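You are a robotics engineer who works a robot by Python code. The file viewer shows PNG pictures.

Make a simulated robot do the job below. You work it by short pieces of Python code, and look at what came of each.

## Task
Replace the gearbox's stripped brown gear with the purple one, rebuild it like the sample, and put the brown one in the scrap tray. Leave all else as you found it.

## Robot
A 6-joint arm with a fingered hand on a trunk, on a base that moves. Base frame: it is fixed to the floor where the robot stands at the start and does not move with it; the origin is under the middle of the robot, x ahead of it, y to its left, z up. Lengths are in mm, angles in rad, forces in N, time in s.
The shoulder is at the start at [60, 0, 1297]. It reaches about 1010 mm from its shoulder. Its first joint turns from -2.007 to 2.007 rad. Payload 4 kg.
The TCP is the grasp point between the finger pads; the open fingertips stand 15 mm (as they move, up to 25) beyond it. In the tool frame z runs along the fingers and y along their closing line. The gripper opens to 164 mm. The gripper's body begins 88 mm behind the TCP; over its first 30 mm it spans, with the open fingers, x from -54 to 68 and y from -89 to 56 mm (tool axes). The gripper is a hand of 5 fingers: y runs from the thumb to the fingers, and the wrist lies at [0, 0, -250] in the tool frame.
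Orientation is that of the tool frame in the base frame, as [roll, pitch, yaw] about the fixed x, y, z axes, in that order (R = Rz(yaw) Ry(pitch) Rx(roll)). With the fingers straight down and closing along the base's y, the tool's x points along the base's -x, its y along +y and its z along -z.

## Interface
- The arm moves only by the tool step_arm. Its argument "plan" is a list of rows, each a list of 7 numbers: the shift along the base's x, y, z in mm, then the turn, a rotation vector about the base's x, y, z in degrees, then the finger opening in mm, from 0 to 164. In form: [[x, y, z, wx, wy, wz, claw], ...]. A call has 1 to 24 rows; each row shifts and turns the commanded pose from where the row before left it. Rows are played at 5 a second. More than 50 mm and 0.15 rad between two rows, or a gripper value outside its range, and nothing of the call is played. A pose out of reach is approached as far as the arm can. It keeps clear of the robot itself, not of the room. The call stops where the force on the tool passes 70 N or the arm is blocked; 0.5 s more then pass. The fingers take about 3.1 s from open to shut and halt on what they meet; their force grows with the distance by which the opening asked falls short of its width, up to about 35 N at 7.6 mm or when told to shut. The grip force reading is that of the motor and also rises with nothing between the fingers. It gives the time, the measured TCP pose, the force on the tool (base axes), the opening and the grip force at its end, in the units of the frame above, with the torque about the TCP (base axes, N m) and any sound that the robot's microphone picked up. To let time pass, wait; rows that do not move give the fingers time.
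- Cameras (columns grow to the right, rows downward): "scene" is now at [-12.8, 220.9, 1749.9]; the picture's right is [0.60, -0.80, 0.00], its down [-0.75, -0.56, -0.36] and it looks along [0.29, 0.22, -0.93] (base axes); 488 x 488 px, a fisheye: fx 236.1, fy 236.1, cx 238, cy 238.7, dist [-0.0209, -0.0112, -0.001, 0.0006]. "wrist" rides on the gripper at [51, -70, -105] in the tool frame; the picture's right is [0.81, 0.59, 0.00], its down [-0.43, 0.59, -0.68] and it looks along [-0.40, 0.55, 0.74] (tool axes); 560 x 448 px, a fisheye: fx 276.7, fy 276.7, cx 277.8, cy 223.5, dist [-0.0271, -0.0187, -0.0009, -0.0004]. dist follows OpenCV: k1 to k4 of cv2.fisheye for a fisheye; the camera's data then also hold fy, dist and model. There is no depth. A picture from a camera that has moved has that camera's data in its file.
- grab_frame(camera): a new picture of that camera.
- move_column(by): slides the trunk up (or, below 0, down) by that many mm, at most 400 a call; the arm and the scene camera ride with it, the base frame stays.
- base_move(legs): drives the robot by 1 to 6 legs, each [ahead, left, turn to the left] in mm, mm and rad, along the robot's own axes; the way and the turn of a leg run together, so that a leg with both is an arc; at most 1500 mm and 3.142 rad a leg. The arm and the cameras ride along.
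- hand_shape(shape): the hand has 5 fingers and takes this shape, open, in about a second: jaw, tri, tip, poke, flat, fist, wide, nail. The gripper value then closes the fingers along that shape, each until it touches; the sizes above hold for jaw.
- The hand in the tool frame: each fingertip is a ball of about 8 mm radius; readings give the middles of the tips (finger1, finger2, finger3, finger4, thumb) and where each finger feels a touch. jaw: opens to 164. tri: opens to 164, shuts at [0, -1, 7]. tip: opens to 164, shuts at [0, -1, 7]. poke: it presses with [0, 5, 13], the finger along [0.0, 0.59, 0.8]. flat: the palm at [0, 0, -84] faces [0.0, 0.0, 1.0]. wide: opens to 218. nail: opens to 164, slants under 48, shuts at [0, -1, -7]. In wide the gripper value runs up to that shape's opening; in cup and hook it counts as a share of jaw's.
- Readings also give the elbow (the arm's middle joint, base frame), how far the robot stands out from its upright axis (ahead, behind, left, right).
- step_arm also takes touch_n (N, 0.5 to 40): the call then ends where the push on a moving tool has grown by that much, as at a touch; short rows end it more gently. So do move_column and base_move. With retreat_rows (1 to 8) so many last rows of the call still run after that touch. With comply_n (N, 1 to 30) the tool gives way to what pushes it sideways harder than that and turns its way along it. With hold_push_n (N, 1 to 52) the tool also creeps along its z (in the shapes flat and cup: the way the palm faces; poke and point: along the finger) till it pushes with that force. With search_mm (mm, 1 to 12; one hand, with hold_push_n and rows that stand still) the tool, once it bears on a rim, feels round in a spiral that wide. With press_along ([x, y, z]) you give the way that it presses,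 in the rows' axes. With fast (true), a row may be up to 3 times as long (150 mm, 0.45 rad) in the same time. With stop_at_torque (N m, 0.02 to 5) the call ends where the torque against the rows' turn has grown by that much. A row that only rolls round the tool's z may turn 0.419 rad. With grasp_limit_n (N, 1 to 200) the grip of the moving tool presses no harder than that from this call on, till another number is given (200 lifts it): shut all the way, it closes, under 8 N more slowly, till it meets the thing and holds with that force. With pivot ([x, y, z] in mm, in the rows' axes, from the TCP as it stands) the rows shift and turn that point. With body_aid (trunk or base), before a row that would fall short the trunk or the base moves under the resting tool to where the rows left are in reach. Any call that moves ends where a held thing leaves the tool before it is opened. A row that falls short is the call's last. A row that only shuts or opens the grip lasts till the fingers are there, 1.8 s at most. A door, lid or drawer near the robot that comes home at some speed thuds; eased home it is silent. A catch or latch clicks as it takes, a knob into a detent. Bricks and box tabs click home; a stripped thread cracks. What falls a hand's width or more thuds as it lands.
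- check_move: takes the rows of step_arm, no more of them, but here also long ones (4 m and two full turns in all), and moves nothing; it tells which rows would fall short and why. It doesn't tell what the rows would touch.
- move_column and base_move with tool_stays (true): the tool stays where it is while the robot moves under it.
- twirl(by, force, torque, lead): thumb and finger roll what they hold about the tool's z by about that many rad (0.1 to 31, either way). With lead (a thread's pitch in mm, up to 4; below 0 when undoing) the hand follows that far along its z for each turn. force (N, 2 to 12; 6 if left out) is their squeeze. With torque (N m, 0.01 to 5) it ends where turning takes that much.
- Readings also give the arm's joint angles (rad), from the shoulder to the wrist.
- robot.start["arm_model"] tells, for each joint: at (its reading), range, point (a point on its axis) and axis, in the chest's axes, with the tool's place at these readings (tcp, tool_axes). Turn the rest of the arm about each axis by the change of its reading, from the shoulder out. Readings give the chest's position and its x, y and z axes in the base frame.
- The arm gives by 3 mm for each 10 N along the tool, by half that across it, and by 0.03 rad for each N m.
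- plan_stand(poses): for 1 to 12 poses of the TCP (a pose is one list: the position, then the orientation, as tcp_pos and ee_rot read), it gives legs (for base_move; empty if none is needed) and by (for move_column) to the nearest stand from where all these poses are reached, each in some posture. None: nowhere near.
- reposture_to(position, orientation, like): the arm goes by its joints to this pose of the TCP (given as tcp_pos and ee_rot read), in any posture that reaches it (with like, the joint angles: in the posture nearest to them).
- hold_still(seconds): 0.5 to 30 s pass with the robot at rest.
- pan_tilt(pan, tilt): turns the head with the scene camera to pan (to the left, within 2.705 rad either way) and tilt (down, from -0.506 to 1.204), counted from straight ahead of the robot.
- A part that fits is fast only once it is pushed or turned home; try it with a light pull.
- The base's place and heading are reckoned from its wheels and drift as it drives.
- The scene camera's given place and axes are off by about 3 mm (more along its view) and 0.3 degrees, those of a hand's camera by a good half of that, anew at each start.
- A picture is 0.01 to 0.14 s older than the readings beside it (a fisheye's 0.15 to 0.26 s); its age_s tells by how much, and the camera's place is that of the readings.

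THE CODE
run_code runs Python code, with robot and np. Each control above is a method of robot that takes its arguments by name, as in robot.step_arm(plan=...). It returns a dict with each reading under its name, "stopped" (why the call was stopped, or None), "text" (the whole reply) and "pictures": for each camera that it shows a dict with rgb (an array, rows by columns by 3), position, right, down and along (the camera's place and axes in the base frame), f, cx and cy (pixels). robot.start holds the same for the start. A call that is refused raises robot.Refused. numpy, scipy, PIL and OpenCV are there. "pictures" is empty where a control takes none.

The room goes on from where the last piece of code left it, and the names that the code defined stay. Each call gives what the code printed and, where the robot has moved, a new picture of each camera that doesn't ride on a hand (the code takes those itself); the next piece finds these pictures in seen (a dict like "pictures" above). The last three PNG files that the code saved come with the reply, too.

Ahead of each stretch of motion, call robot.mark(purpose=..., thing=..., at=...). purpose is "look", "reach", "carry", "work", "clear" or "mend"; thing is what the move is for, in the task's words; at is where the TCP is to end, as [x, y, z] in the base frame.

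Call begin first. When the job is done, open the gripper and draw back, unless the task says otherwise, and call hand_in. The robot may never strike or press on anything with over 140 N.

Request:
begin()

```text
The code runs in /workdir/runs/start0.
time: 0.0
tcp_pos: [514.8, 67.1, 1038.1]
ee_rot: [-3.139, -0.001, 3.141]
force: [1.0, -0.5, 0.7]
torque: [0.02, 0.03, 0.06]
opening: 164.2
finger_force: 0.1
shape: jaw
fingertips: [[85.1, -27.2, 6.7], [53.5, 72.6, 7.0], [-52.5, 73.3, 7.8], [-84.4, -28.2, 7.6], [0.3, -89.4, 7.2]]
joint angles: [-0.145, 0.459, 0.0, 2.061, 0.0, 0.621, -1.426]
elbow: [249.7, 27.4, 1597.2]
trunk travel left (down, up): [-825.0, 165.0]
robot x, y, heading: [0.3, -0.2, 0.004]
stands out: [612.0, 308.0, 308.0, 308.0]
chest position: [1.1, 1.9, 1296.2]
chest axes: [[1.0, 0.0, -0.0014], [0.0, 1.0, -0.0011], [0.0014, 0.0011, 1.0]]
head pan, tilt: [0.642, 1.201]
at 0 s; pictures: scene
```

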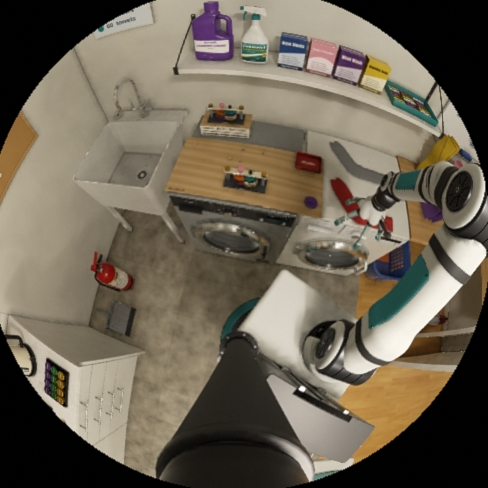

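```python
import numpy as np, cv2, json
from PIL import Image
print(robot.start.keys())
for k,v in robot.start.items():
    if k!='pictures': print(k, v)
p=robot.start['pictures']['scene']
print({k:v for k,v in p.items() if k!='rgb'})
im=p['rgb']
def crop(im,x0,y0,x1,y1,s,name):
    c=im[y0:y1,x0:x1]
    c=cv2.resize(c,None,fx=s,fy=s,interpolation=cv2.INTER_CUBIC)
    Image.fromarray(c).save(name)
crop(im,160,80,360,240,6,'a.png')
w=robot.grab_frame(camera='wrist')
print(w.keys())
pw=w['pictures']['wrist']
print({k:v for k,v in pw.items() if k!='rgb'})
crop(pw['rgb'],0,0,560,448,2,'b.png')
```

```text
dict_keys(['stopped', 'text', 'time', 'tcp_pos', 'ee_rot', 'force', 'torque', 'opening', 'finger_force', 'shape', 'fingertips', 'joint angles', 'elbow', 'trunk travel left (down, up)', 'robot x, y, heading', 'stands out', 'chest position', 'chest axes', 'head pan, tilt', 'pictures', 'arm_model'])
stopped None
text time: 0.0
tcp_pos: [514.8, 67.1, 1038.1]
ee_rot: [-3.139, -0.001, 3.141]
force: [1.0, -0.5, 0.7]
torque: [0.02, 0.03, 0.06]
opening: 164.2
finger_force: 0.1
shape: jaw
fingertips: [[85.1, -27.2, 6.7], [53.5, 72.6, 7.0], [-52.5, 73.3, 7.8], [-84.4, -28.2, 7.6], [0.3, -89.4, 7.2]]
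joint angles: [-0.145, 0.459, 0.0, 2.061, 0.0, 0.621, -1.426]
elbow: [249.7, 27.4, 1597.2]
trunk travel left (down, up): [-825.0, 165.0]
robot x, y, heading: [0.3, -0.2, 0.004]
stands out: [612.0, 308.0, 308.0, 308.0]
chest position: [1.1, 1.9, 1296.2]
chest axes: [[1.0, 0.0, -0.0014], [0.0, 1.0, -0.0011], [0.0014, 0.0011, 1.0]]
head pan, tilt: [0.642, 1.201]
time 0.0
tcp_pos [514.8, 67.1, 1038.1]
ee_rot [-3.139, -0.001, 3.141]
force [1.0, -0.5, 0.7]
torque [0.02, 0.03, 0.06]
opening 164.2
finger_force 0.1
shape jaw
fingertips [[85.1, -27.2, 6.7], [53.5, 72.6, 7.0], [-52.5, 73.3, 7.8], [-84.4, -28.2, 7.6], [0.3, -89.4, 7.2]]
joint angles [-0.145, 0.459, 0.0, 2.061, 0.0, 0.621, -1.426]
elbow [249.7, 27.4, 1597.2]
trunk travel left (down, up) [-825.0, 165.0]
robot x, y, heading [0.3, -0.2, 0.004]
stands out [612.0, 308.0, 308.0, 308.0]
chest position [1.1, 1.9, 1296.2]
chest axes [[1.0, 0.0, -0.0014], [0.0, 1.0, -0.0011], [0.0014, 0.0011, 1.0]]
head pan, tilt [0.642, 1.201]
arm_model {'at': [-0.14539, 0.45867, 0.0, 2.06106, 0.0, 0.62134, -1.42541], 'range': [[-1.95477, 1.95477], [-0.31416, 2.70526], [0.0, 0.0], [0.03491, 2.56563], [-2.86234, 2.86234], [-1.41372, 1.41372], [-3.00197, 3.00197]], 'point': [[58.4, -1.3, -99.6], [58.2, -1.5, 0.4], [104.5, 5.2, 95.4], [246.9, 25.9, 299.7], [352.9, 41.5, 217.5], [511.6, 65.0, -5.7], [511.8, 65.0, -75.7]], 'axis': [[0.0014, 0.0011, -1.0], [-0.1449, 0.9894, 0.0009], [0.0, 0.0, 0.0], [-0.1449, 0.9894, 0.0009], [0.5774, 0.0853, -0.812], [-0.1449, 0.9894, 0.0009], [0.0018, 0.0012, -1.0]], 'slides': [False, False, False, False, False, False, False], 'tcp': [512.1, 65.3, -255.8], 'tool_axes': [[-1.0, -0.0001, -0.0018], [-0.0001, 1.0, 0.0012], [0.0018, 0.0012, -1.0]]}
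{'position': array([ -12.8,  220.9, 1749.9]), 'right': array([ 5.988e-01, -8.009e-01,  1.000e-04]), 'down': array([-0.7469, -0.5586, -0.3607]), 'along': array([ 0.2889,  0.2159, -0.9327]), 'f': 236.1, 'cx': 238.0, 'cy': 238.7, 'fy': 236.1, 'dist': array([-0.0209, -0.0112, -0.001 ,  0.0006]), 'model': 'fisheye', 'age_s': 0.203}
dict_keys(['stopped', 'text', 'taken', 'pictures'])
{'position': array([ 464.4,   -1.2, 1143.2]), 'right': array([-8.088e-01,  5.881e-01,  2.000e-04]), 'down': array([0.4331, 0.5956, 0.6766]), 'along': array([ 0.3977,  0.5473, -0.7365]), 'f': 276.7, 'cx': 277.8, 'cy': 223.5, 'fy': 276.7, 'dist': array([-0.0271, -0.0187, -0.0009, -0.0004]), 'model': 'fisheye', 'age_s': 0.201}
at 0 s; pictures: a.png, b.png
```

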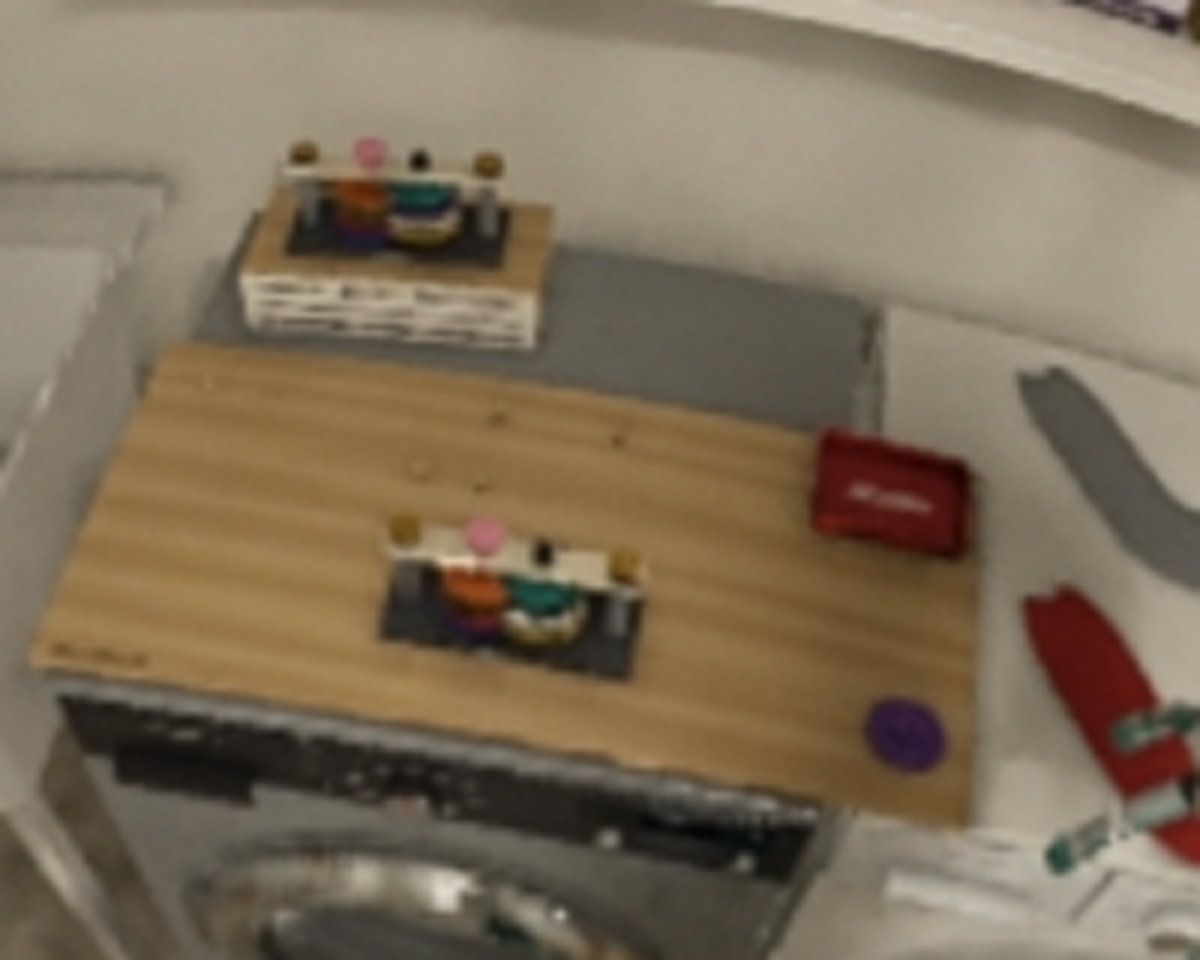

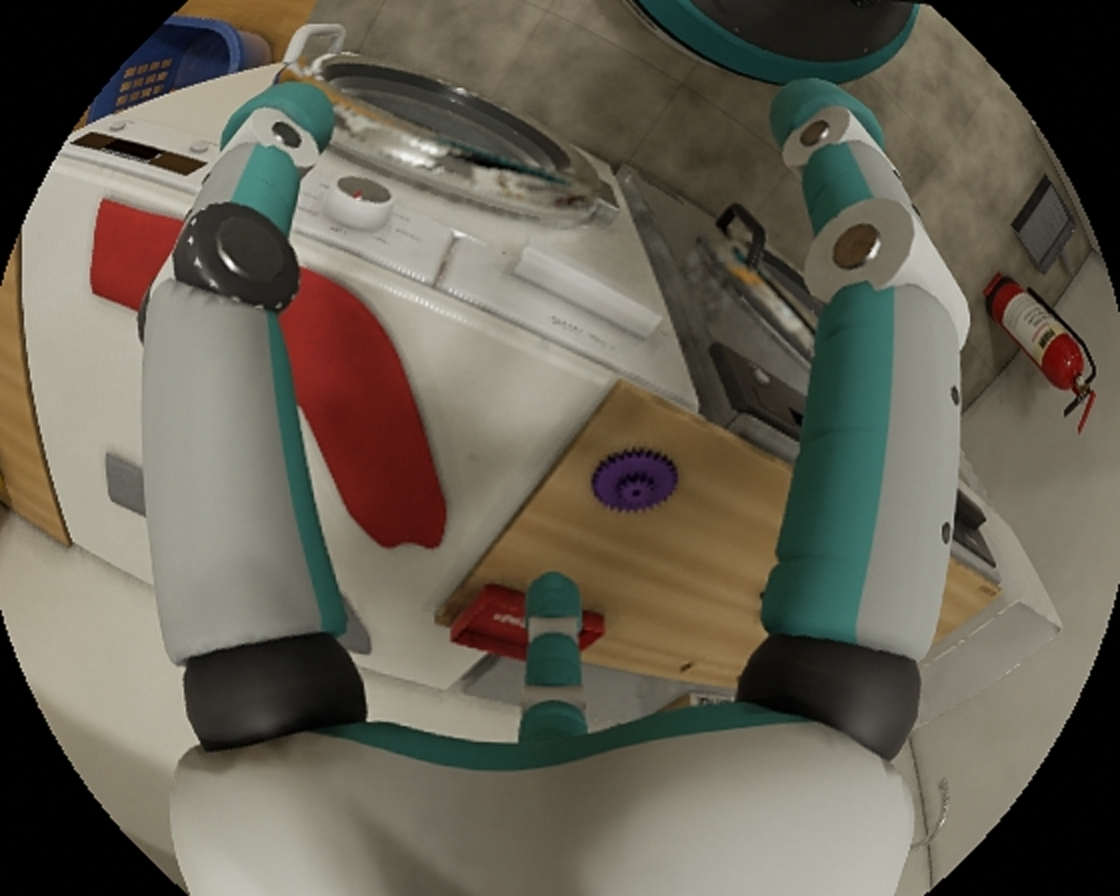

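```python
from scipy.spatial.transform import Rotation as Rot
from scipy.optimize import least_squares
def ray(p,u,v):
    x=(u-p['cx'])/p['f']; y=(v-p['cy'])/p.get('fy',p['f'])
    td=np.hypot(x,y); k=p['dist']; t=td
    for i in range(20):
        f=t*(1+k[0]*t**2+k[1]*t**4+k[2]*t**6+k[3]*t**8)-td
        df=1+3*k[0]*t**2+5*k[1]*t**4+7*k[2]*t**6+9*k[3]*t**8
        t-=f/df
    s=np.sin(t)/max(td,1e-9)
    d=x*s*np.array(p['right'])+y*s*np.array(p['down'])+np.cos(t)*np.array(p['along'])
    return d/np.linalg.norm(d)
def proj(p,P):
    P=np.asarray(P,float); d=P-np.array(p['position'])
    x=d@np.array(p['right']); y=d@np.array(p['down']); z=d@np.array(p['along'])
    r=np.hypot(x,y); t=np.arctan2(r,z); k=p['dist']
    td=t*(1+k[0]*t**2+k[1]*t**4+k[2]*t**6+k[3]*t**8)
    s=td/np.maximum(r,1e-9)
    return np.stack([p['cx']+p['f']*x*s,p['cy']+p.get('fy',p['f'])*y*s],-1)
def onz(p,u,v,z):
    d=ray(p,u,v); o=np.array(p['position']); return o+d*(z-o[2])/d[2]
def tri(obs):
    A=np.zeros((3,3)); b=np.zeros(3)
    for p,u,v in obs:
        d=ray(p,u,v); M=np.eye(3)-np.outer(d,d); A+=M; b+=M@np.array(p['position'])
    X=np.linalg.solve(A,b)
    return X,[np.round(proj(p,X)-[u,v],1) for p,u,v in obs]
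np.set_printoptions(precision=2,suppress=True,linewidth=160)
S0=p; W0=pw
def c2(x,y,x0,y0,s): return (x0+(x+0.5)/s-0.5, y0+(y+0.5)/s-0.5)
print(tri([(S0,*c2(905,735,160,80,6)),(W0,*c2(635,481,0,0,2))]))
print(tri([(S0,*c2(970,828,160,80,6)),(W0,*c2(620,381,0,0,2))]))
print(tri([(S0,*c2(32,660,160,80,6)),(W0,*c2(1000,588,0,0,2))]))
print(tri([(S0,*c2(618,440,160,80,6)),(W0,*c2(686,666,0,0,2))]))
```

```text
(array([592.31, 270.42, 863.79]), [array([-0.3,  0.8]), array([-1.4,  2.3])])
(array([556.39, 190.99, 859.64]), [array([-0.2,  1.2]), array([-1.8,  3.9])])
(array([253.81, 848.65, 850.63]), [array([-0.2,  1. ]), array([-0.7,  1.4])])
(array([704.47, 603.9 , 859.74]), [array([-0.1,  0.1]), array([-0.1,  0.1])])
at 0 s; pictures: none, as the robot has not moved
```

```python
Z=858
for n,(x,y,z) in dict(bl=(32,660,Z),br=(970,828,Z),tr=(985,452,Z),tl=(165,345,Z),gb_fl=(380,638,Z),gb_fr=(632,680,Z),nutL=(404,528,Z+80),nutR=(624,565,Z+80),pink=(485,535,Z+85),tray=(890,497,Z),purple=(905,735,Z+5),s_fl=(245,332,Z-10),s_fr=(535,348,Z-10)).items():
    print(n,onz(S0,*c2(x,y,160,80,6),z))
# average several still frames
def avg(cam,n=6):
    ps=[robot.grab_frame(camera=cam)['pictures'][cam] for i in range(n)]
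    q=dict(ps[-1]); q['rgb']=np.clip(np.mean([a['rgb'].astype(float) for a in ps],0)+0.5,0,255).astype(np.uint8); return q
S0a=avg('scene')
crop(S0a['rgb'],190,95,280,200,10,'a.png')
crop(S0a['rgb'],0,0,488,488,2,'b.png')
```

```text
bl [256.05 846.91 858.  ]
br [563.49 192.95 858.  ]
tr [913.26 348.94 858.  ]
tl [ 570.34 1000.59  858.  ]
gb_fl [427.82 635.56 858.  ]
gb_fr [510.99 462.37 858.  ]
nutL [474.69 645.34 938.  ]
nutR [542.63 499.54 938.  ]
pink [501.05 592.1  943.  ]
tray [803.41 392.08 858.  ]
purple [597.58 271.45 863.  ]
s_fl [630.03 957.58 848.  ]
s_fr [764.43 730.32 848.  ]
at 0 s; pictures: a.png, b.png
```

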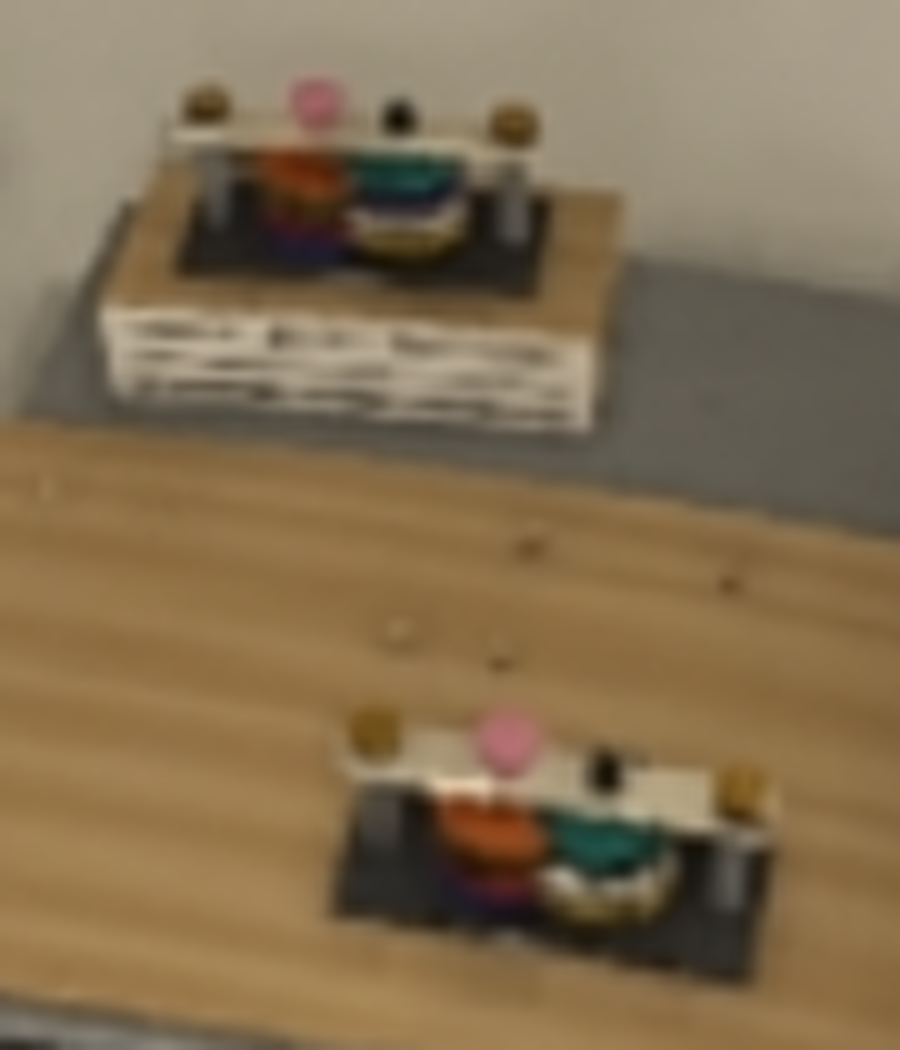

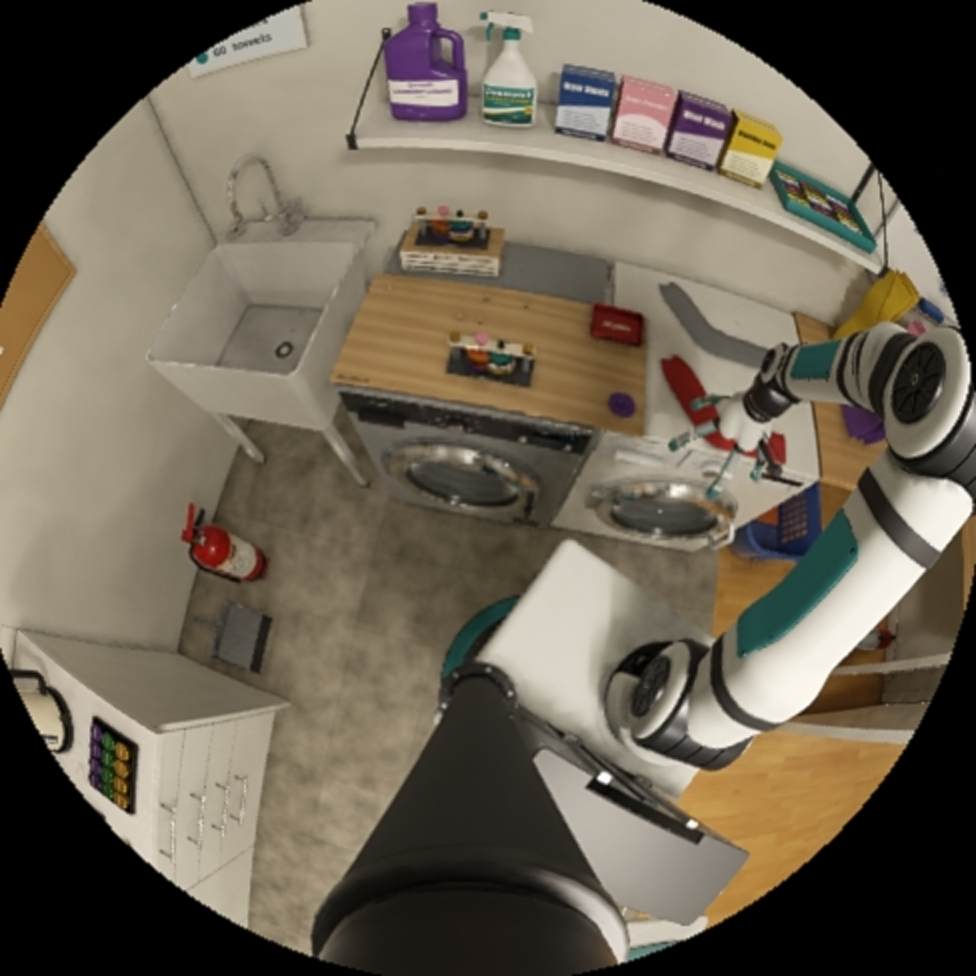

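```python
nn=np.array([0.905,0.425,0]); tt=np.array([-0.425,0.905,0])
def nt(P): return np.array([P@nn,P@tt,P[2]])
for n,(x,y,z) in dict(sinkleg=(366,486,0),cabtop=(290,706,880),cabfloor=(246,920,0),mach_floorL=(385,500,0),mach_floorM=(548,526,0),scoop=(268,620,0),base=(445,665,150),sinkfront=(290,375,880)).items():
    P=onz(S0,*c2(x,y,0,0,2),z); print(n,P,nt(P))
# door of right machine from both cameras
for a,b in [((722,545),(312,28)),((592,495),(610,205))]:
    X,r=tri([(S0,*c2(*a,0,0,2)),(W0,*c2(*b,0,0,2))]); print(X,nt(X),r)
```

```text
sinkleg [234.86 961.27   0.  ] [621.09 770.13   0.  ]
cabtop [-326.29  427.76  880.  ] [-113.49  525.8   880.  ]
cabfloor [-1766.25   185.75     0.  ] [-1519.51   918.76     0.  ]
mach_floorL [237.28 859.81   0.  ] [580.16 677.28   0.  ]
mach_floorM [535.09 285.12   0.  ] [605.43  30.62   0.  ]
scoop [-440.33  923.43    0.  ] [  -6.04 1022.85    0.  ]
base [-112.81  276.36  150.  ] [ 15.36 298.05 150.  ]
sinkfront [201.91 927.69 880.  ] [577.   753.75 880.  ]
[ 669.33 -228.49  448.43] [ 508.63 -491.25  448.43] [array([0.5, 0.3]), array([0.9, 0.7])]
[536.28 210.03 475.47] [574.6  -37.84 475.47] [array([0.2, 1. ]), array([-0.3,  2.2])]
at 0 s; pictures: none, as the robot has not moved
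```

```python
robot.mark(purpose="reach",thing="gearbox",at=[509,407,1038])
r=robot.base_move(legs=[[107,158,0.435]])
print(r['text'])
W1=avg('wrist'); S1=avg('scene')
crop(W1['rgb'],0,0,560,448,2,'a.png')
```

```text
time: 2.1
tcp_pos: [507.9, 456.4, 1039.2]
ee_rot: [-3.138, 0.0, -2.702]
force: [-0.5, 0.2, -0.2]
torque: [0.01, 0.02, -0.02]
opening: 164.2
finger_force: 0.0
shape: jaw
fingertips: [[85.1, -27.2, 6.7], [53.5, 72.6, 7.0], [-52.5, 73.3, 7.8], [-84.4, -28.2, 7.6], [0.3, -89.4, 7.2]]
joint angles: [-0.147, 0.459, 0.0, 2.059, -0.002, 0.623, -1.424]
elbow: [286.1, 307.1, 1596.0]
trunk travel left (down, up): [-825.0, 165.0]
robot x, y, heading: [71.8, 175.5, 0.443]
stands out: [612.0, 320.0, 308.0, 314.0]
chest position: [72.7, 177.1, 1297.4]
chest axes: [[0.9043, 0.4269, -0.0016], [-0.4269, 0.9043, -0.0015], [0.0008, 0.002, 1.0]]
head pan, tilt: [0.642, 1.201]
at 2 s; pictures: scene, a.png
```

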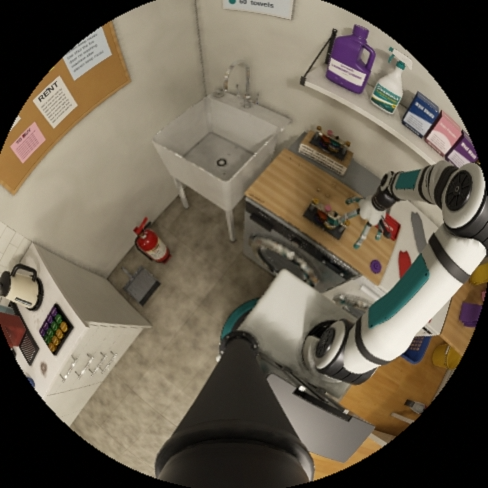

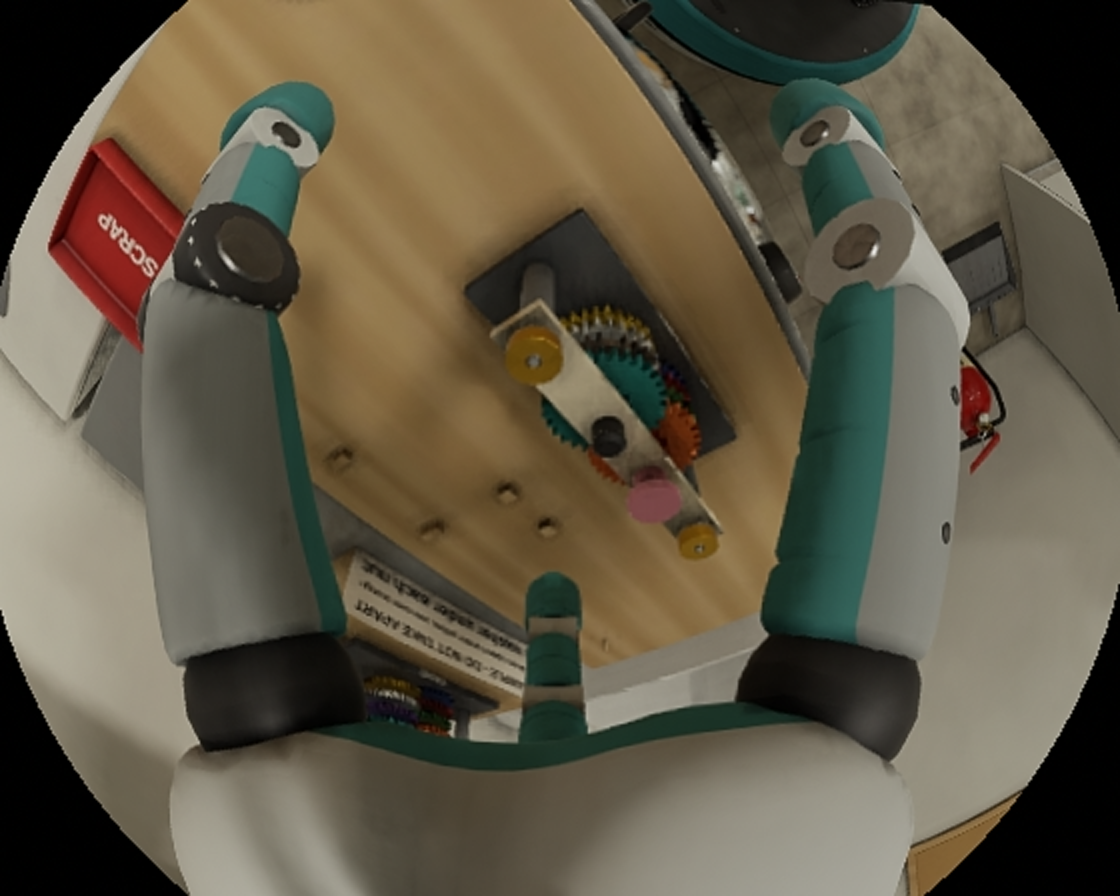

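```python
def view(p,target,width,name=None,size=(1100,800),up=(0,0,1)):
    o=np.array(p['position'],float); a=np.array(target,float)-o; D=np.linalg.norm(a); a/=D
    r=np.cross(a,np.array(up,float)); r/=np.linalg.norm(r); d=np.cross(a,r)
    f=size[0]*D/width
    U,V=np.meshgrid(np.arange(size[0])-size[0]/2,np.arange(size[1])-size[1]/2)
    P=o+a*100+(U[...,None]*r+V[...,None]*d)*100/f
    m=proj(p,P).astype(np.float32)
    im=cv2.remap(p['rgb'],m[...,0],m[...,1],cv2.INTER_LANCZOS4)
    if name: Image.fromarray(im).save(name)
    def back(x,y): return tuple(m[int(round(y)),int(round(x))])
    return im,back
def gam(im,g=0.7): return (255*(im/255.)**g).astype(np.uint8)
im,_=view(W1,[690,850,900],360); Image.fromarray(gam(im)).save('a.png')
im,_=view(W1,[505,565,910],240); Image.fromarray(gam(im)).save('b.png')
crop(S1['rgb'],280,110,420,290,6,'c.png')
```

```text
at 2 s; pictures: a.png, b.png, c.png
```

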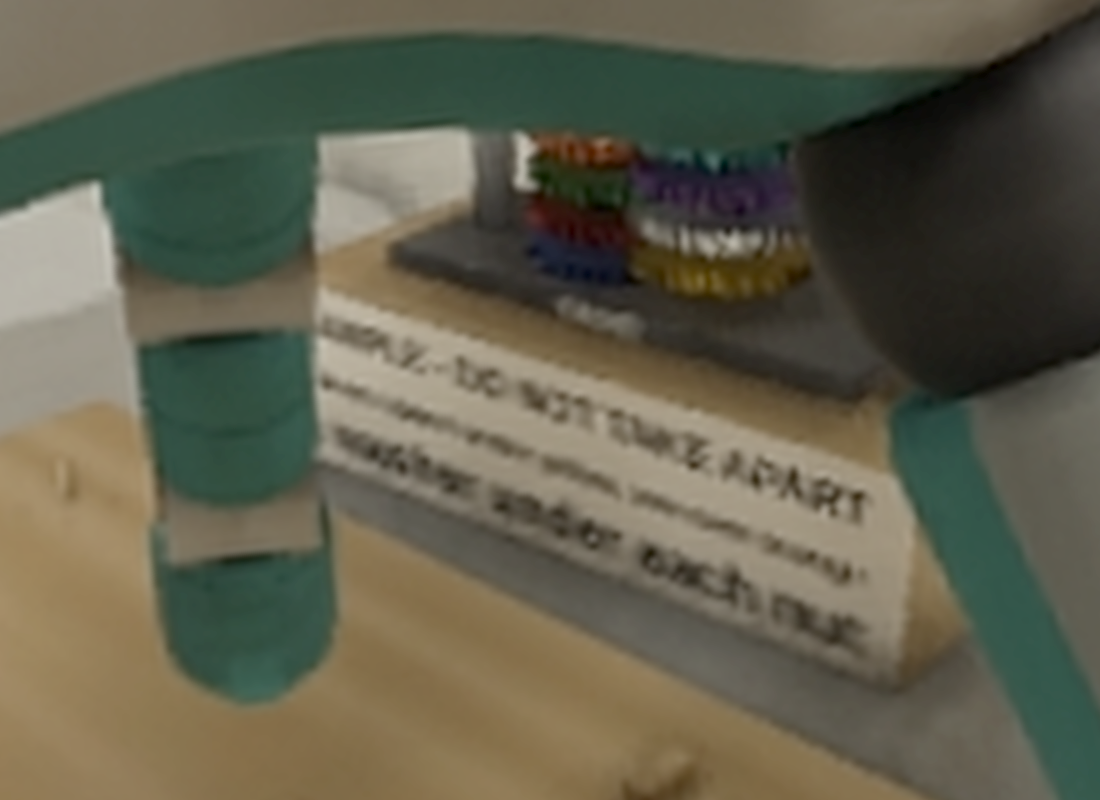

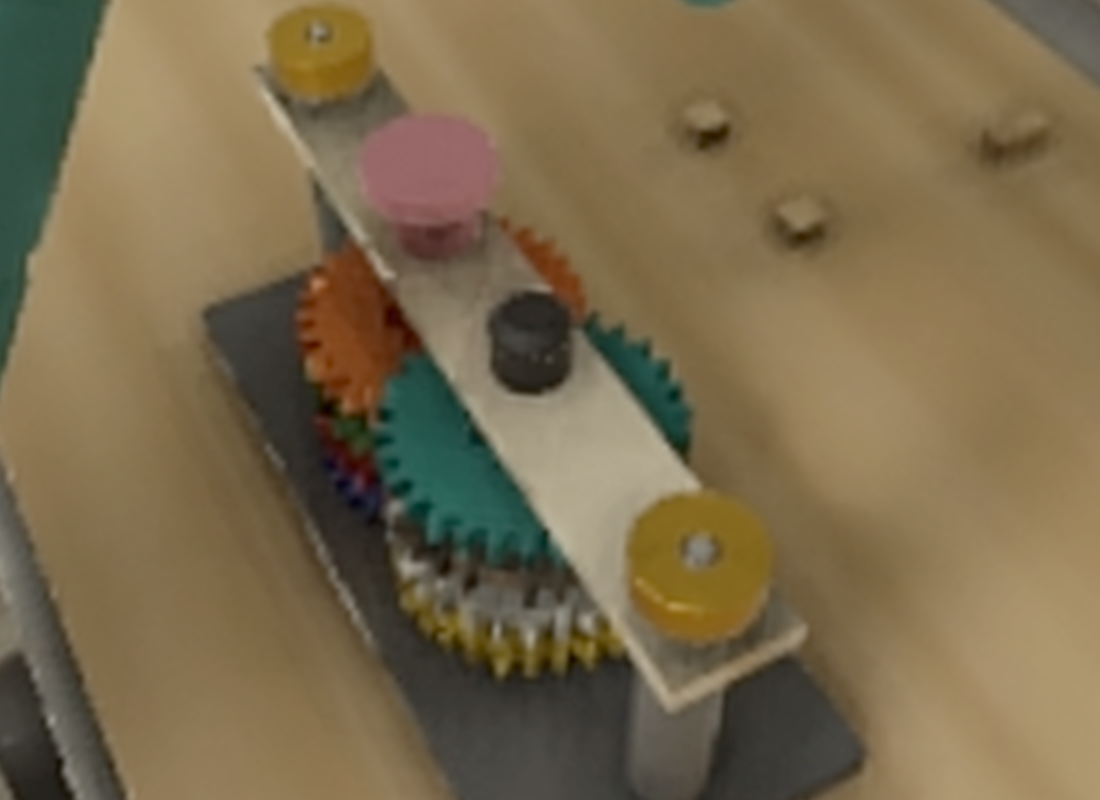

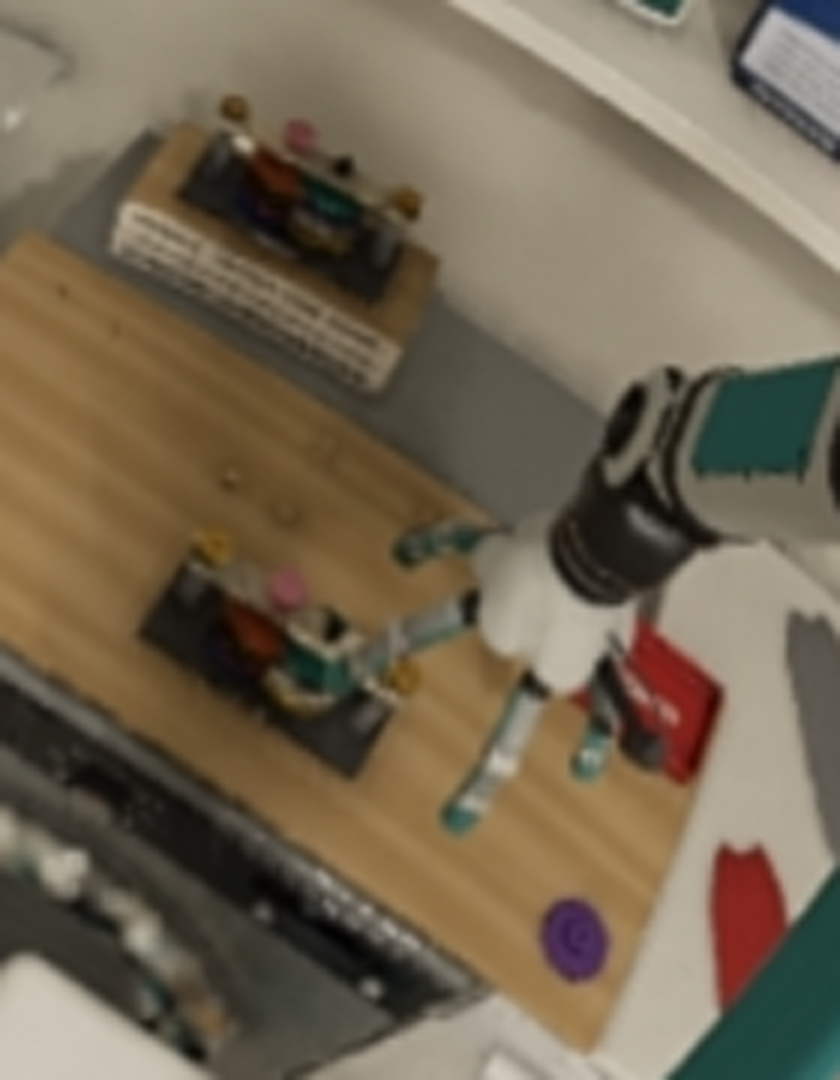

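```python
def s0(x,y): return (S0,*c2(x,y,190,95,10))
def s1(x,y): return (S1,*c2(x,y,280,110,6))
def w1(x,y): return (W1,*c2(x,y,0,0,2))
pts=dict(nutR=[s0(742,785),s1(403,678),w1(534,360)],nutL=[s0(376,725),s1(213,543),w1(699,547)],pink=[s0(508,735),s1(288,587),w1(654,502)],
 black=[s0(605,768),s1(335,625),w1(610,440)],baseFR=[s0(755,985),s1(355,778),w1(582,209)],baseFL=[s0(330,915),s1(137,633),w1(737,435)],
 signBR=[s0(592,432),s1(382,392),w1(355,549)],sampleFL=[s0(180,275),s1(178,195),w1(500,706)],
 peg1=[s0(400,630),s1(230,473),w1(547,528)],peg2=[s0(500,655),s1(287,512),w1(508,493)],peg3=[s0(530,540),s1(325,450),w1(430,530)],peg4=[s0(730,575),s1(420,505),w1(340,460)])
for k,o in pts.items():
    X,res=tri(o); print(k,X,nt(X),res)
```

```text
nutR [525.7  493.52 961.65] [685.51 223.22 961.65] [array([-0.7,  0.6]), array([0.6, 0.5]), array([-2.2,  3.3])]
nutL [461.18 637.23 958.67] [688.19 380.7  958.67] [array([-0.9,  0.4]), array([0.5, 1. ]), array([-2.6,  3.2])]
pink [485.54 584.65 965.61] [687.89 322.76 965.61] [array([-0.7,  0.5]), array([0.4, 0.9]), array([-2.8,  4. ])]
black [502.68 546.82 957.64] [687.32 281.23 957.64] [array([-0.7,  0.1]), array([0.2, 1.3]), array([-3.1,  4.4])]
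baseFR [497.   460.05 879.66] [645.3  205.12 879.66] [array([-1. , -0.3]), array([0.6, 1.1]), array([-1.4,  1.4])]
baseFL [417.27 631.84 873.13] [646.16 394.48 873.13] [array([-0.7, -0. ]), array([0.4, 0.8]), array([-1.1,  1.4])]
signBR [755.48 727.78 855.96] [993.02 337.56 855.96] [array([-0.5, -0.1]), array([-0.7,  1.1]), array([-3.3,  2. ])]
sampleFL [664.99 933.12 930.15] [998.39 561.85 930.15] [array([-1.1,  0.1]), array([0.2, 1. ]), array([-2.2,  1.3])]
peg1 [568.67 712.75 868.02] [817.57 403.36 868.02] [array([-1. ,  0.6]), array([0.3, 1.1]), array([-3.1,  3.3])]
peg2 [587.09 663.63 869.76] [813.36 351.07 869.76] [array([-0.6,  0. ]), array([-0.1,  1.2]), array([-2.6,  2.7])]
peg3 [663.63 701.02 862.91] [898.52 352.38 862.91] [array([-0.5,  0.1]), array([-0.1,  0.6]), array([-1.8,  1.3])]
peg4 [718.13 621.61 848.86] [914.09 257.35 848.86] [array([-1.6, -0.7]), array([0.1, 1.8]), array([-3.4,  0.8])]
at 2 s; pictures: none, as the robot has not moved
```

```python
state={}
def upd(r):
    state['r']=r; state['pos']=np.array(r['tcp_pos'],float); state['R']=Rot.from_euler('xyz',r['ee_rot']).as_matrix(); return r
def show(r,keys=('time','stopped','tcp_pos','ee_rot','force','torque','opening','finger_force','fingertips')):
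    print(r['text'])
upd(r)
robot.mark(purpose="look",thing="sample",at=[590,770,1000])
r=upd(robot.hand_shape(shape='tip')); print(r['text'])
W2=avg('wrist',3)
crop(W2['rgb'],0,0,560,448,2,'a.png')
```

```text
time: 3.0
tcp_pos: [508.2, 456.3, 1038.3]
ee_rot: [-3.139, 0.0, -2.702]
force: [-0.5, 0.2, -0.1]
torque: [0.03, 0.01, -0.01]
opening: 164.2
finger_force: 0.1
shape: tip
fingertips: [[109.9, -36.3, -7.8], [53.5, 72.6, 7.0], [-52.5, 73.3, 7.8], [-110.4, -36.1, -8.4], [0.3, -89.4, 7.2]]
joint angles: [-0.145, 0.459, 0.0, 2.059, -0.002, 0.623, -1.424]
elbow: [286.1, 307.1, 1596.0]
trunk travel left (down, up): [-825.0, 165.0]
robot x, y, heading: [71.8, 175.6, 0.443]
stands out: [638.0, 321.0, 308.0, 314.0]
chest position: [72.7, 176.6, 1297.4]
chest axes: [[0.9044, 0.4266, -0.0014], [-0.4266, 0.9044, -0.0011], [0.0008, 0.0016, 1.0]]
head pan, tilt: [0.642, 1.201]
at 3 s; pictures: scene, a.png
```

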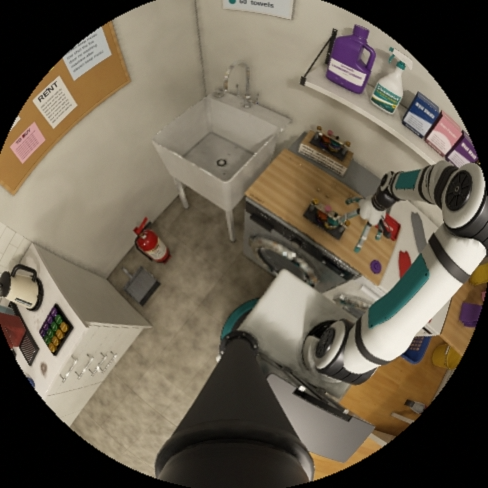

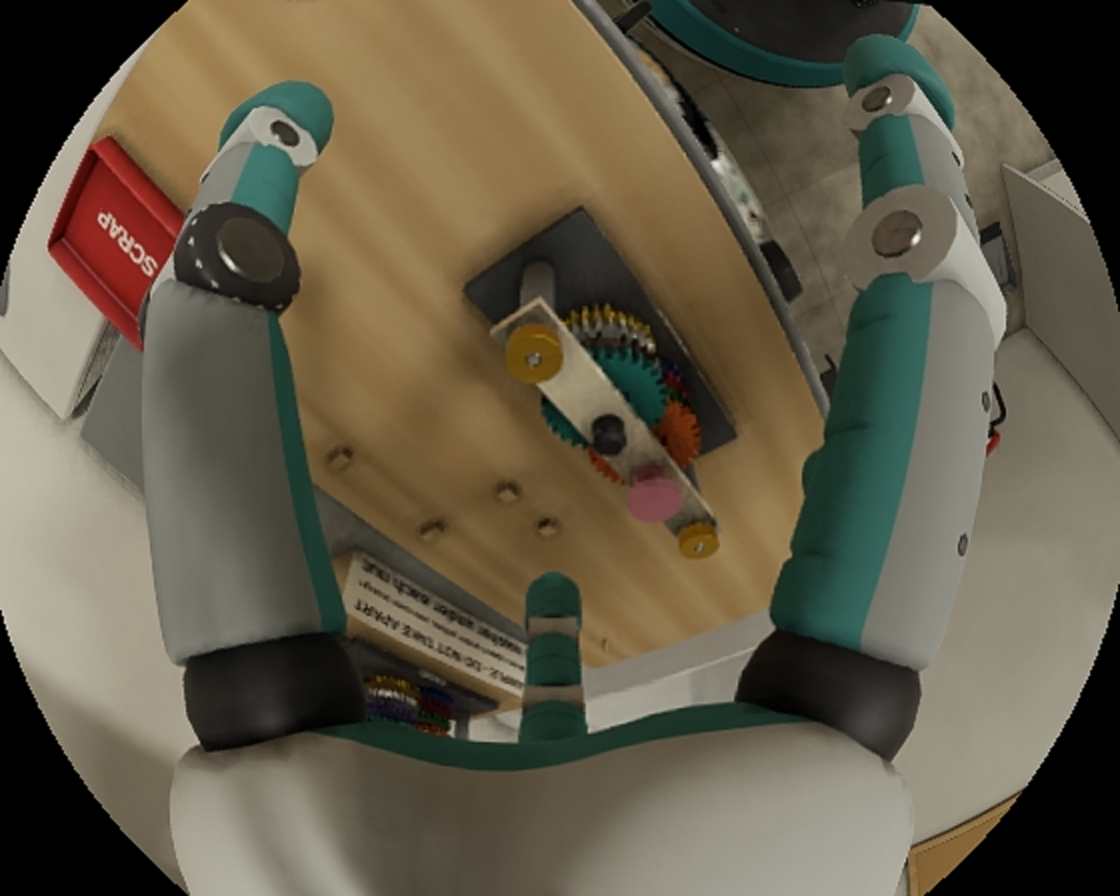

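```python
from scipy.interpolate import PchipInterpolator
def Rz(a): return Rot.from_euler('z',a,degrees=True).as_matrix()
def Rdown(psi): return Rz(psi)@np.diag([-1.,1,-1])
def B(n,t,z): return n*nn/np.linalg.norm(nn)+t*tt/np.linalg.norm(tt)+np.array([0,0,z])
CAM=np.array([51,-70,-105.])
state['open']=164
def rows_for(wps,step=35,rstep=0.13,start=None,ease=True):
    # wps: list of (pos,R or None,opening or None); smooth path through them
    P=[state['pos'] if start is None else start[0]]; Rs=[state['R'] if start is None else start[1]]; O=[state['open']]
    for w in wps:
        P.append(np.array(w[0],float)); Rs.append(Rs[-1] if len(w)<2 or w[1] is None else w[1]); O.append(O[-1] if len(w)<3 or w[2] is None else w[2])
    rv=[Rot.from_matrix(R@Rs[0].T).as_rotvec() for R in Rs]
    L=[0]
    for i in range(1,len(P)):
        L.append(L[-1]+max(np.linalg.norm(P[i]-P[i-1])/step,Rot.from_matrix(Rs[i]@Rs[i-1].T).magnitude()/rstep,0.05))
    Y=np.array([np.r_[a,b,c] for a,b,c in zip(P,rv,O)])
    f=PchipInterpolator(L,Y)
    N=max(1,int(np.ceil(L[-1])))
    while True:
        Q=f(np.linspace(0,L[-1],N+1)); rows=[]
        for a,b in zip(Q[:-1],Q[1:]):
            w=(Rot.from_rotvec(b[3:6])*Rot.from_rotvec(a[3:6]).inv()).as_rotvec()
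            rows.append([*(b[:3]-a[:3]),*np.degrees(w),float(np.clip(b[6],0,164))])
        A=np.array(rows)
        if np.linalg.norm(A[:,:3],axis=1).max()<49 and np.radians(np.linalg.norm(A[:,3:6],axis=1).max())<0.148: break
        N+=1
    return [[round(float(x),3) for x in r_] for r_ in rows]
def brief(r):
    keep=('time','tcp_pos','ee_rot','force','torque','opening','finger_force','fingertips')
    skip=('joint angles','elbow','trunk travel','robot x','stands out','chest ','head pan','shape')
    print(' | '.join(l for l in r['text'].split('\n') if not l.startswith(skip)))
def play(rows,**k):
    r=upd(robot.step_arm(plan=rows,**k)); state['open']=rows[-1][6]; brief(r); return r
def go(wps,step=35,rstep=0.13,**k): return play(rows_for(wps,step,rstep),**k)
Rl=Rot.from_rotvec(-np.radians(22)*tt).as_matrix()@Rdown(-29)
Cl=B(750,465,1045); Pl=Cl-Rl@CAM
print(Pl,nt(Pl),Rl[:,2])
Rm=Rot.from_rotvec(-np.radians(13)*tt).as_matrix()@Rdown(-15)
rows=rows_for([(B(800,385,1032),Rm),(Pl,Rl)])
print(len(rows)); print(robot.check_move(plan=rows)['text'])
```

```text
[589.64 790.24 980.08] [869.48 464.57 980.08] [ 0.34  0.16 -0.93]
11
every row is in reach
fingertips at the last pose, as now bent (base frame): [[478.0, 812.0, 955.0], [578.0, 878.0, 986.0], [667.0, 825.0, 1009.0], [663.0, 702.0, 1002.0], [553.0, 713.0, 948.0]]
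at 3 s; pictures: scene
```

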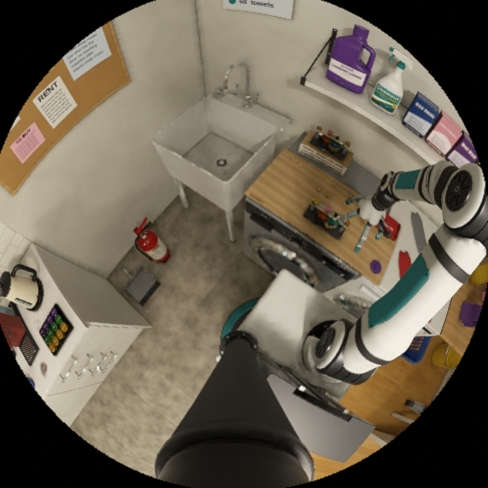

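```python
robot.mark(purpose="look",thing="sample",at=[round(x) for x in Pl])
play(rows)
W3=avg('wrist',8)
crop(W3['rgb'],0,0,560,448,2,'a.png')
im,_=view(W3,B(990,465,890),300,size=(1400,600)); Image.fromarray(gam(im)).save('b.png')
im,_=view(W3,B(1035,470,970),230,size=(1200,800)); Image.fromarray(gam(im,0.6)).save('c.png')
```

```text
time: 5.7 | tcp_pos: [587.7, 792.1, 981.6] | ee_rot: [2.826, 0.219, 2.604] | force: [0.6, -0.4, 0.5] | torque: [0.0, 0.04, 0.03] | opening: 163.7 | finger_force: 0.2 | fingertips: [[113.3, -37.1, -10.8], [53.5, 72.6, 7.0], [-52.5, 73.3, 7.8], [-112.1, -37.2, -10.5], [0.3, -89.4, 7.2]] | joints allow a turn about the tool's z of: [2.793, -3.142]
at 6 s; pictures: scene, a.png, b.png, c.png
```

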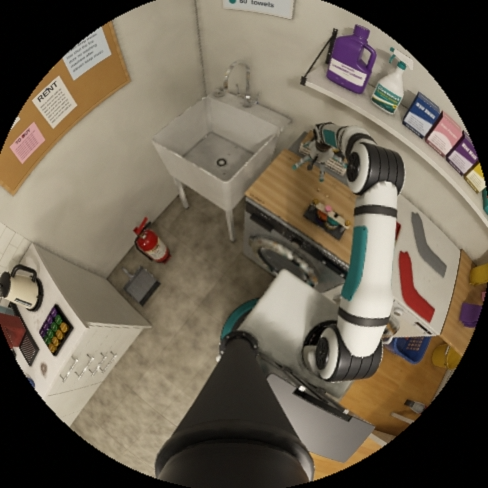

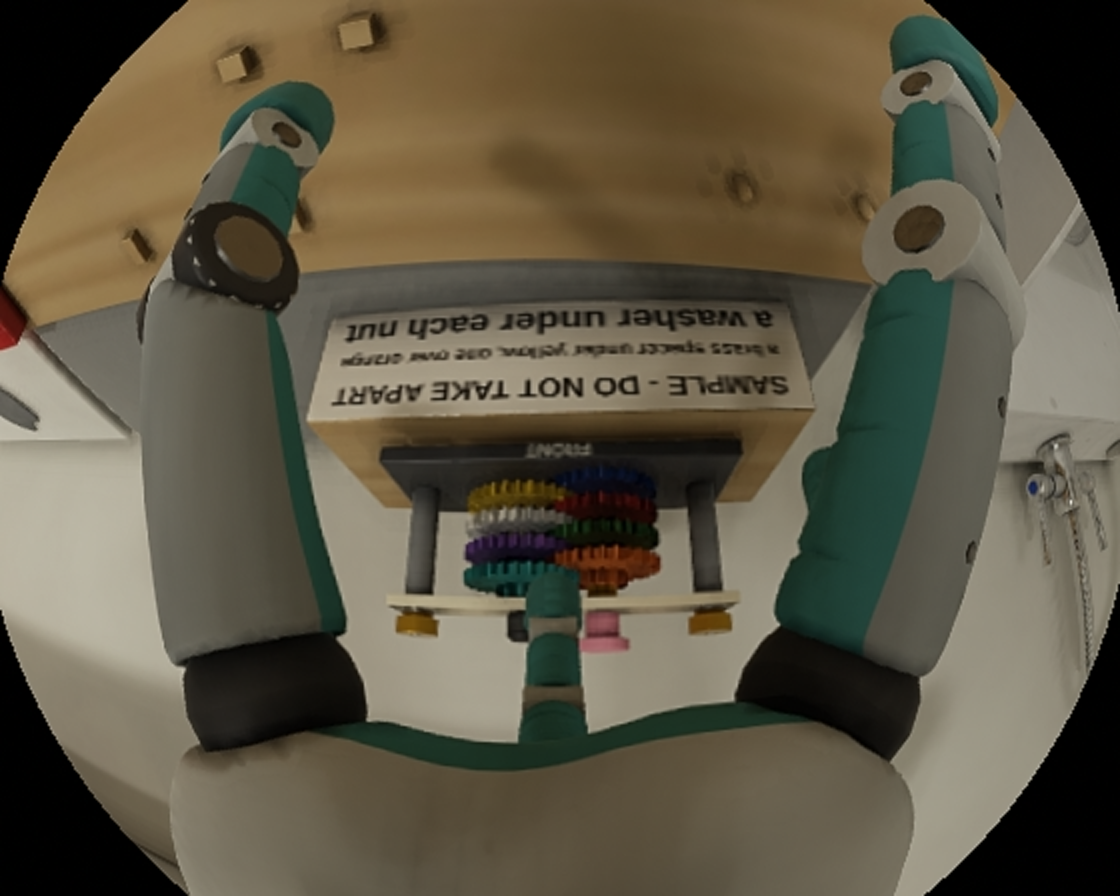

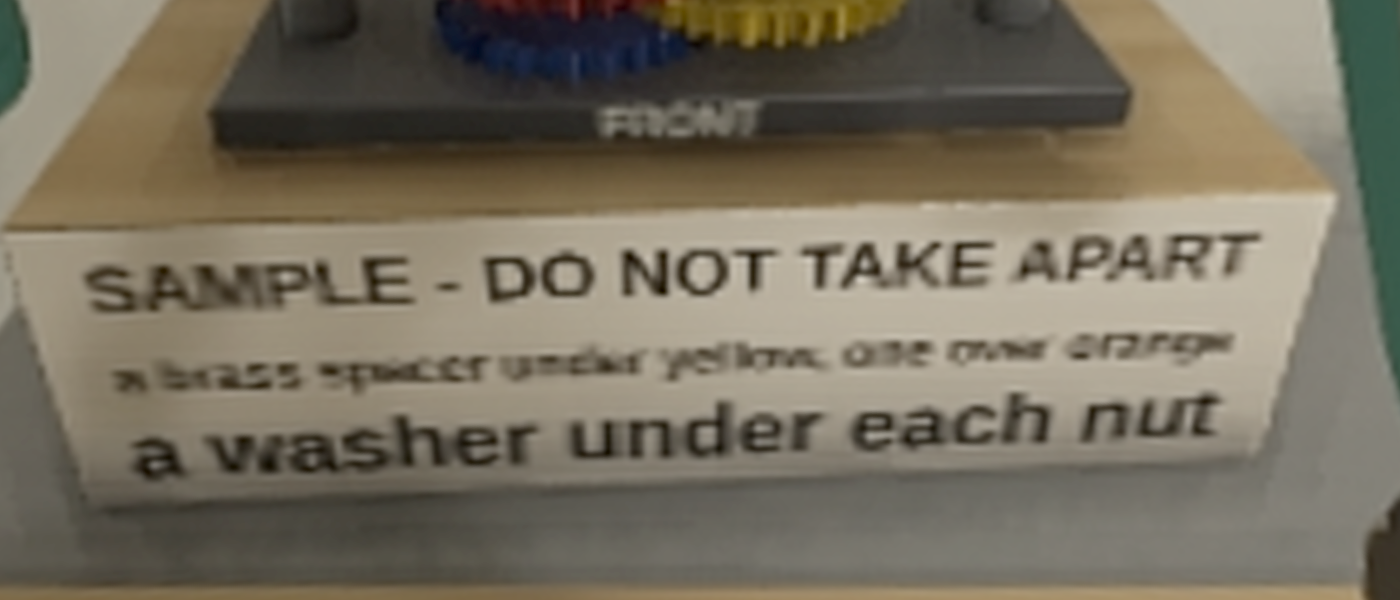

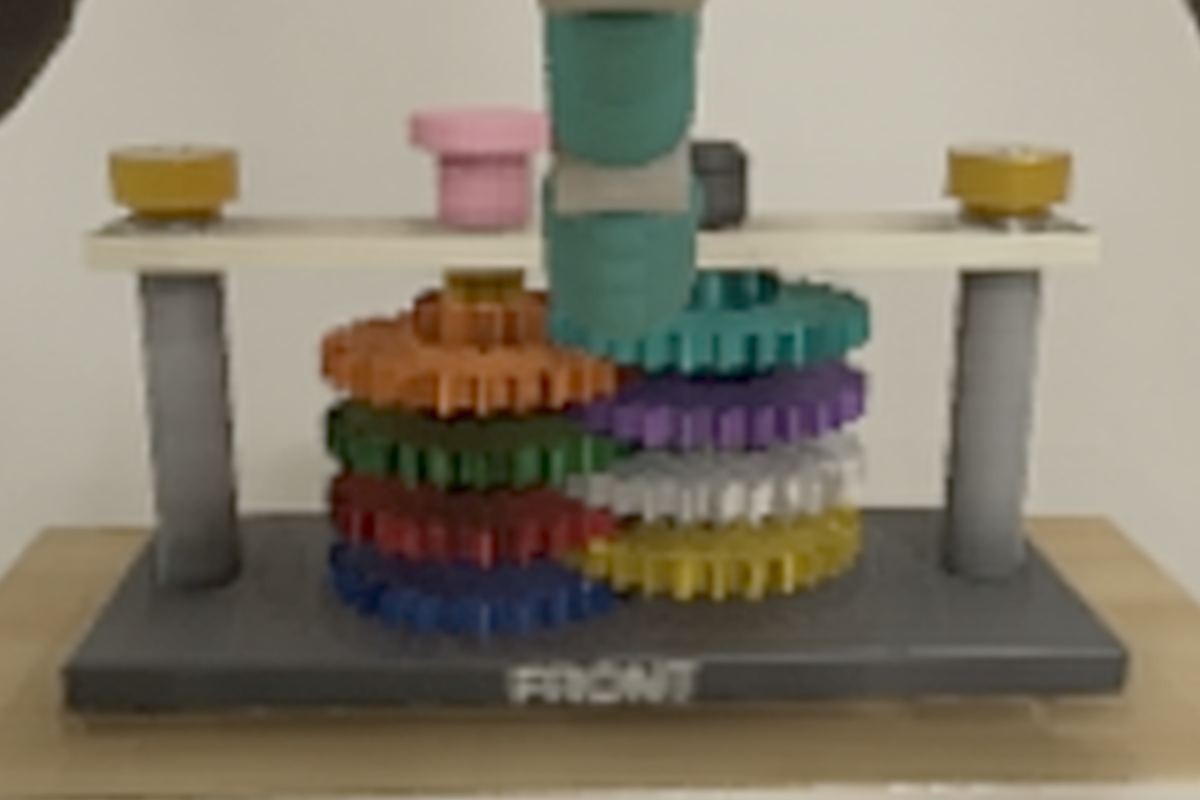

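```python
crop(W3['rgb'],40,0,220,150,6,'a.png')
crop(W3['rgb'],340,60,460,130,9,'b.png')
def w3(x,y): return (W3,*c2(x,y,0,0,2))
def w2(x,y): return (W2,*c2(x,y,0,0,2))
for k,o in dict(p1=[w3(355,35),w2(547,528)],p2=[w3(232,67),w2(507,493)],p4=[w3(130,245),w2(334,462)],p5=[w3(745,195),w2(606,648)],signBR=[w3(330,318),w2(355,549)],sFL=[w3(741,455),w2(500,706)]).items():
    X,res=tri(o); print(k,X,nt(X),res)
im,_=view(W2,B(850,330,860),200,size=(1100,800)); Image.fromarray(gam(im)).save('c.png')
```

```text
p1 [562.29 707.44 864.17] [809.54 401.26 864.17] [array([ 0.3, -1.3]), array([-0.5,  0.3])]
p2 [583.17 661.58 864.2 ] [808.94 350.88 864.2 ] [array([ 0.2, -0.9]), array([-0.4,  0.3])]
p4 [698.   602.13 866.83] [887.6  248.28 866.83] [array([-0.2,  2.5]), array([ 1.3, -1.3])]
p5 [536.16 829.18 918.4 ] [837.63 522.54 918.4 ] [array([  2.3, -10.6]), array([-2.7,  2.4])]
signBR [745.52 723.33 852.25] [982.11 337.77 852.25] [array([-0. ,  0.3]), array([ 0.1, -0.1])]
sFL [658.62 928.72 930.92] [990.76 560.58 930.92] [array([-0.5, -3.8]), array([-0.4,  1.7])]
at 6 s; pictures: a.png, b.png, c.png
```

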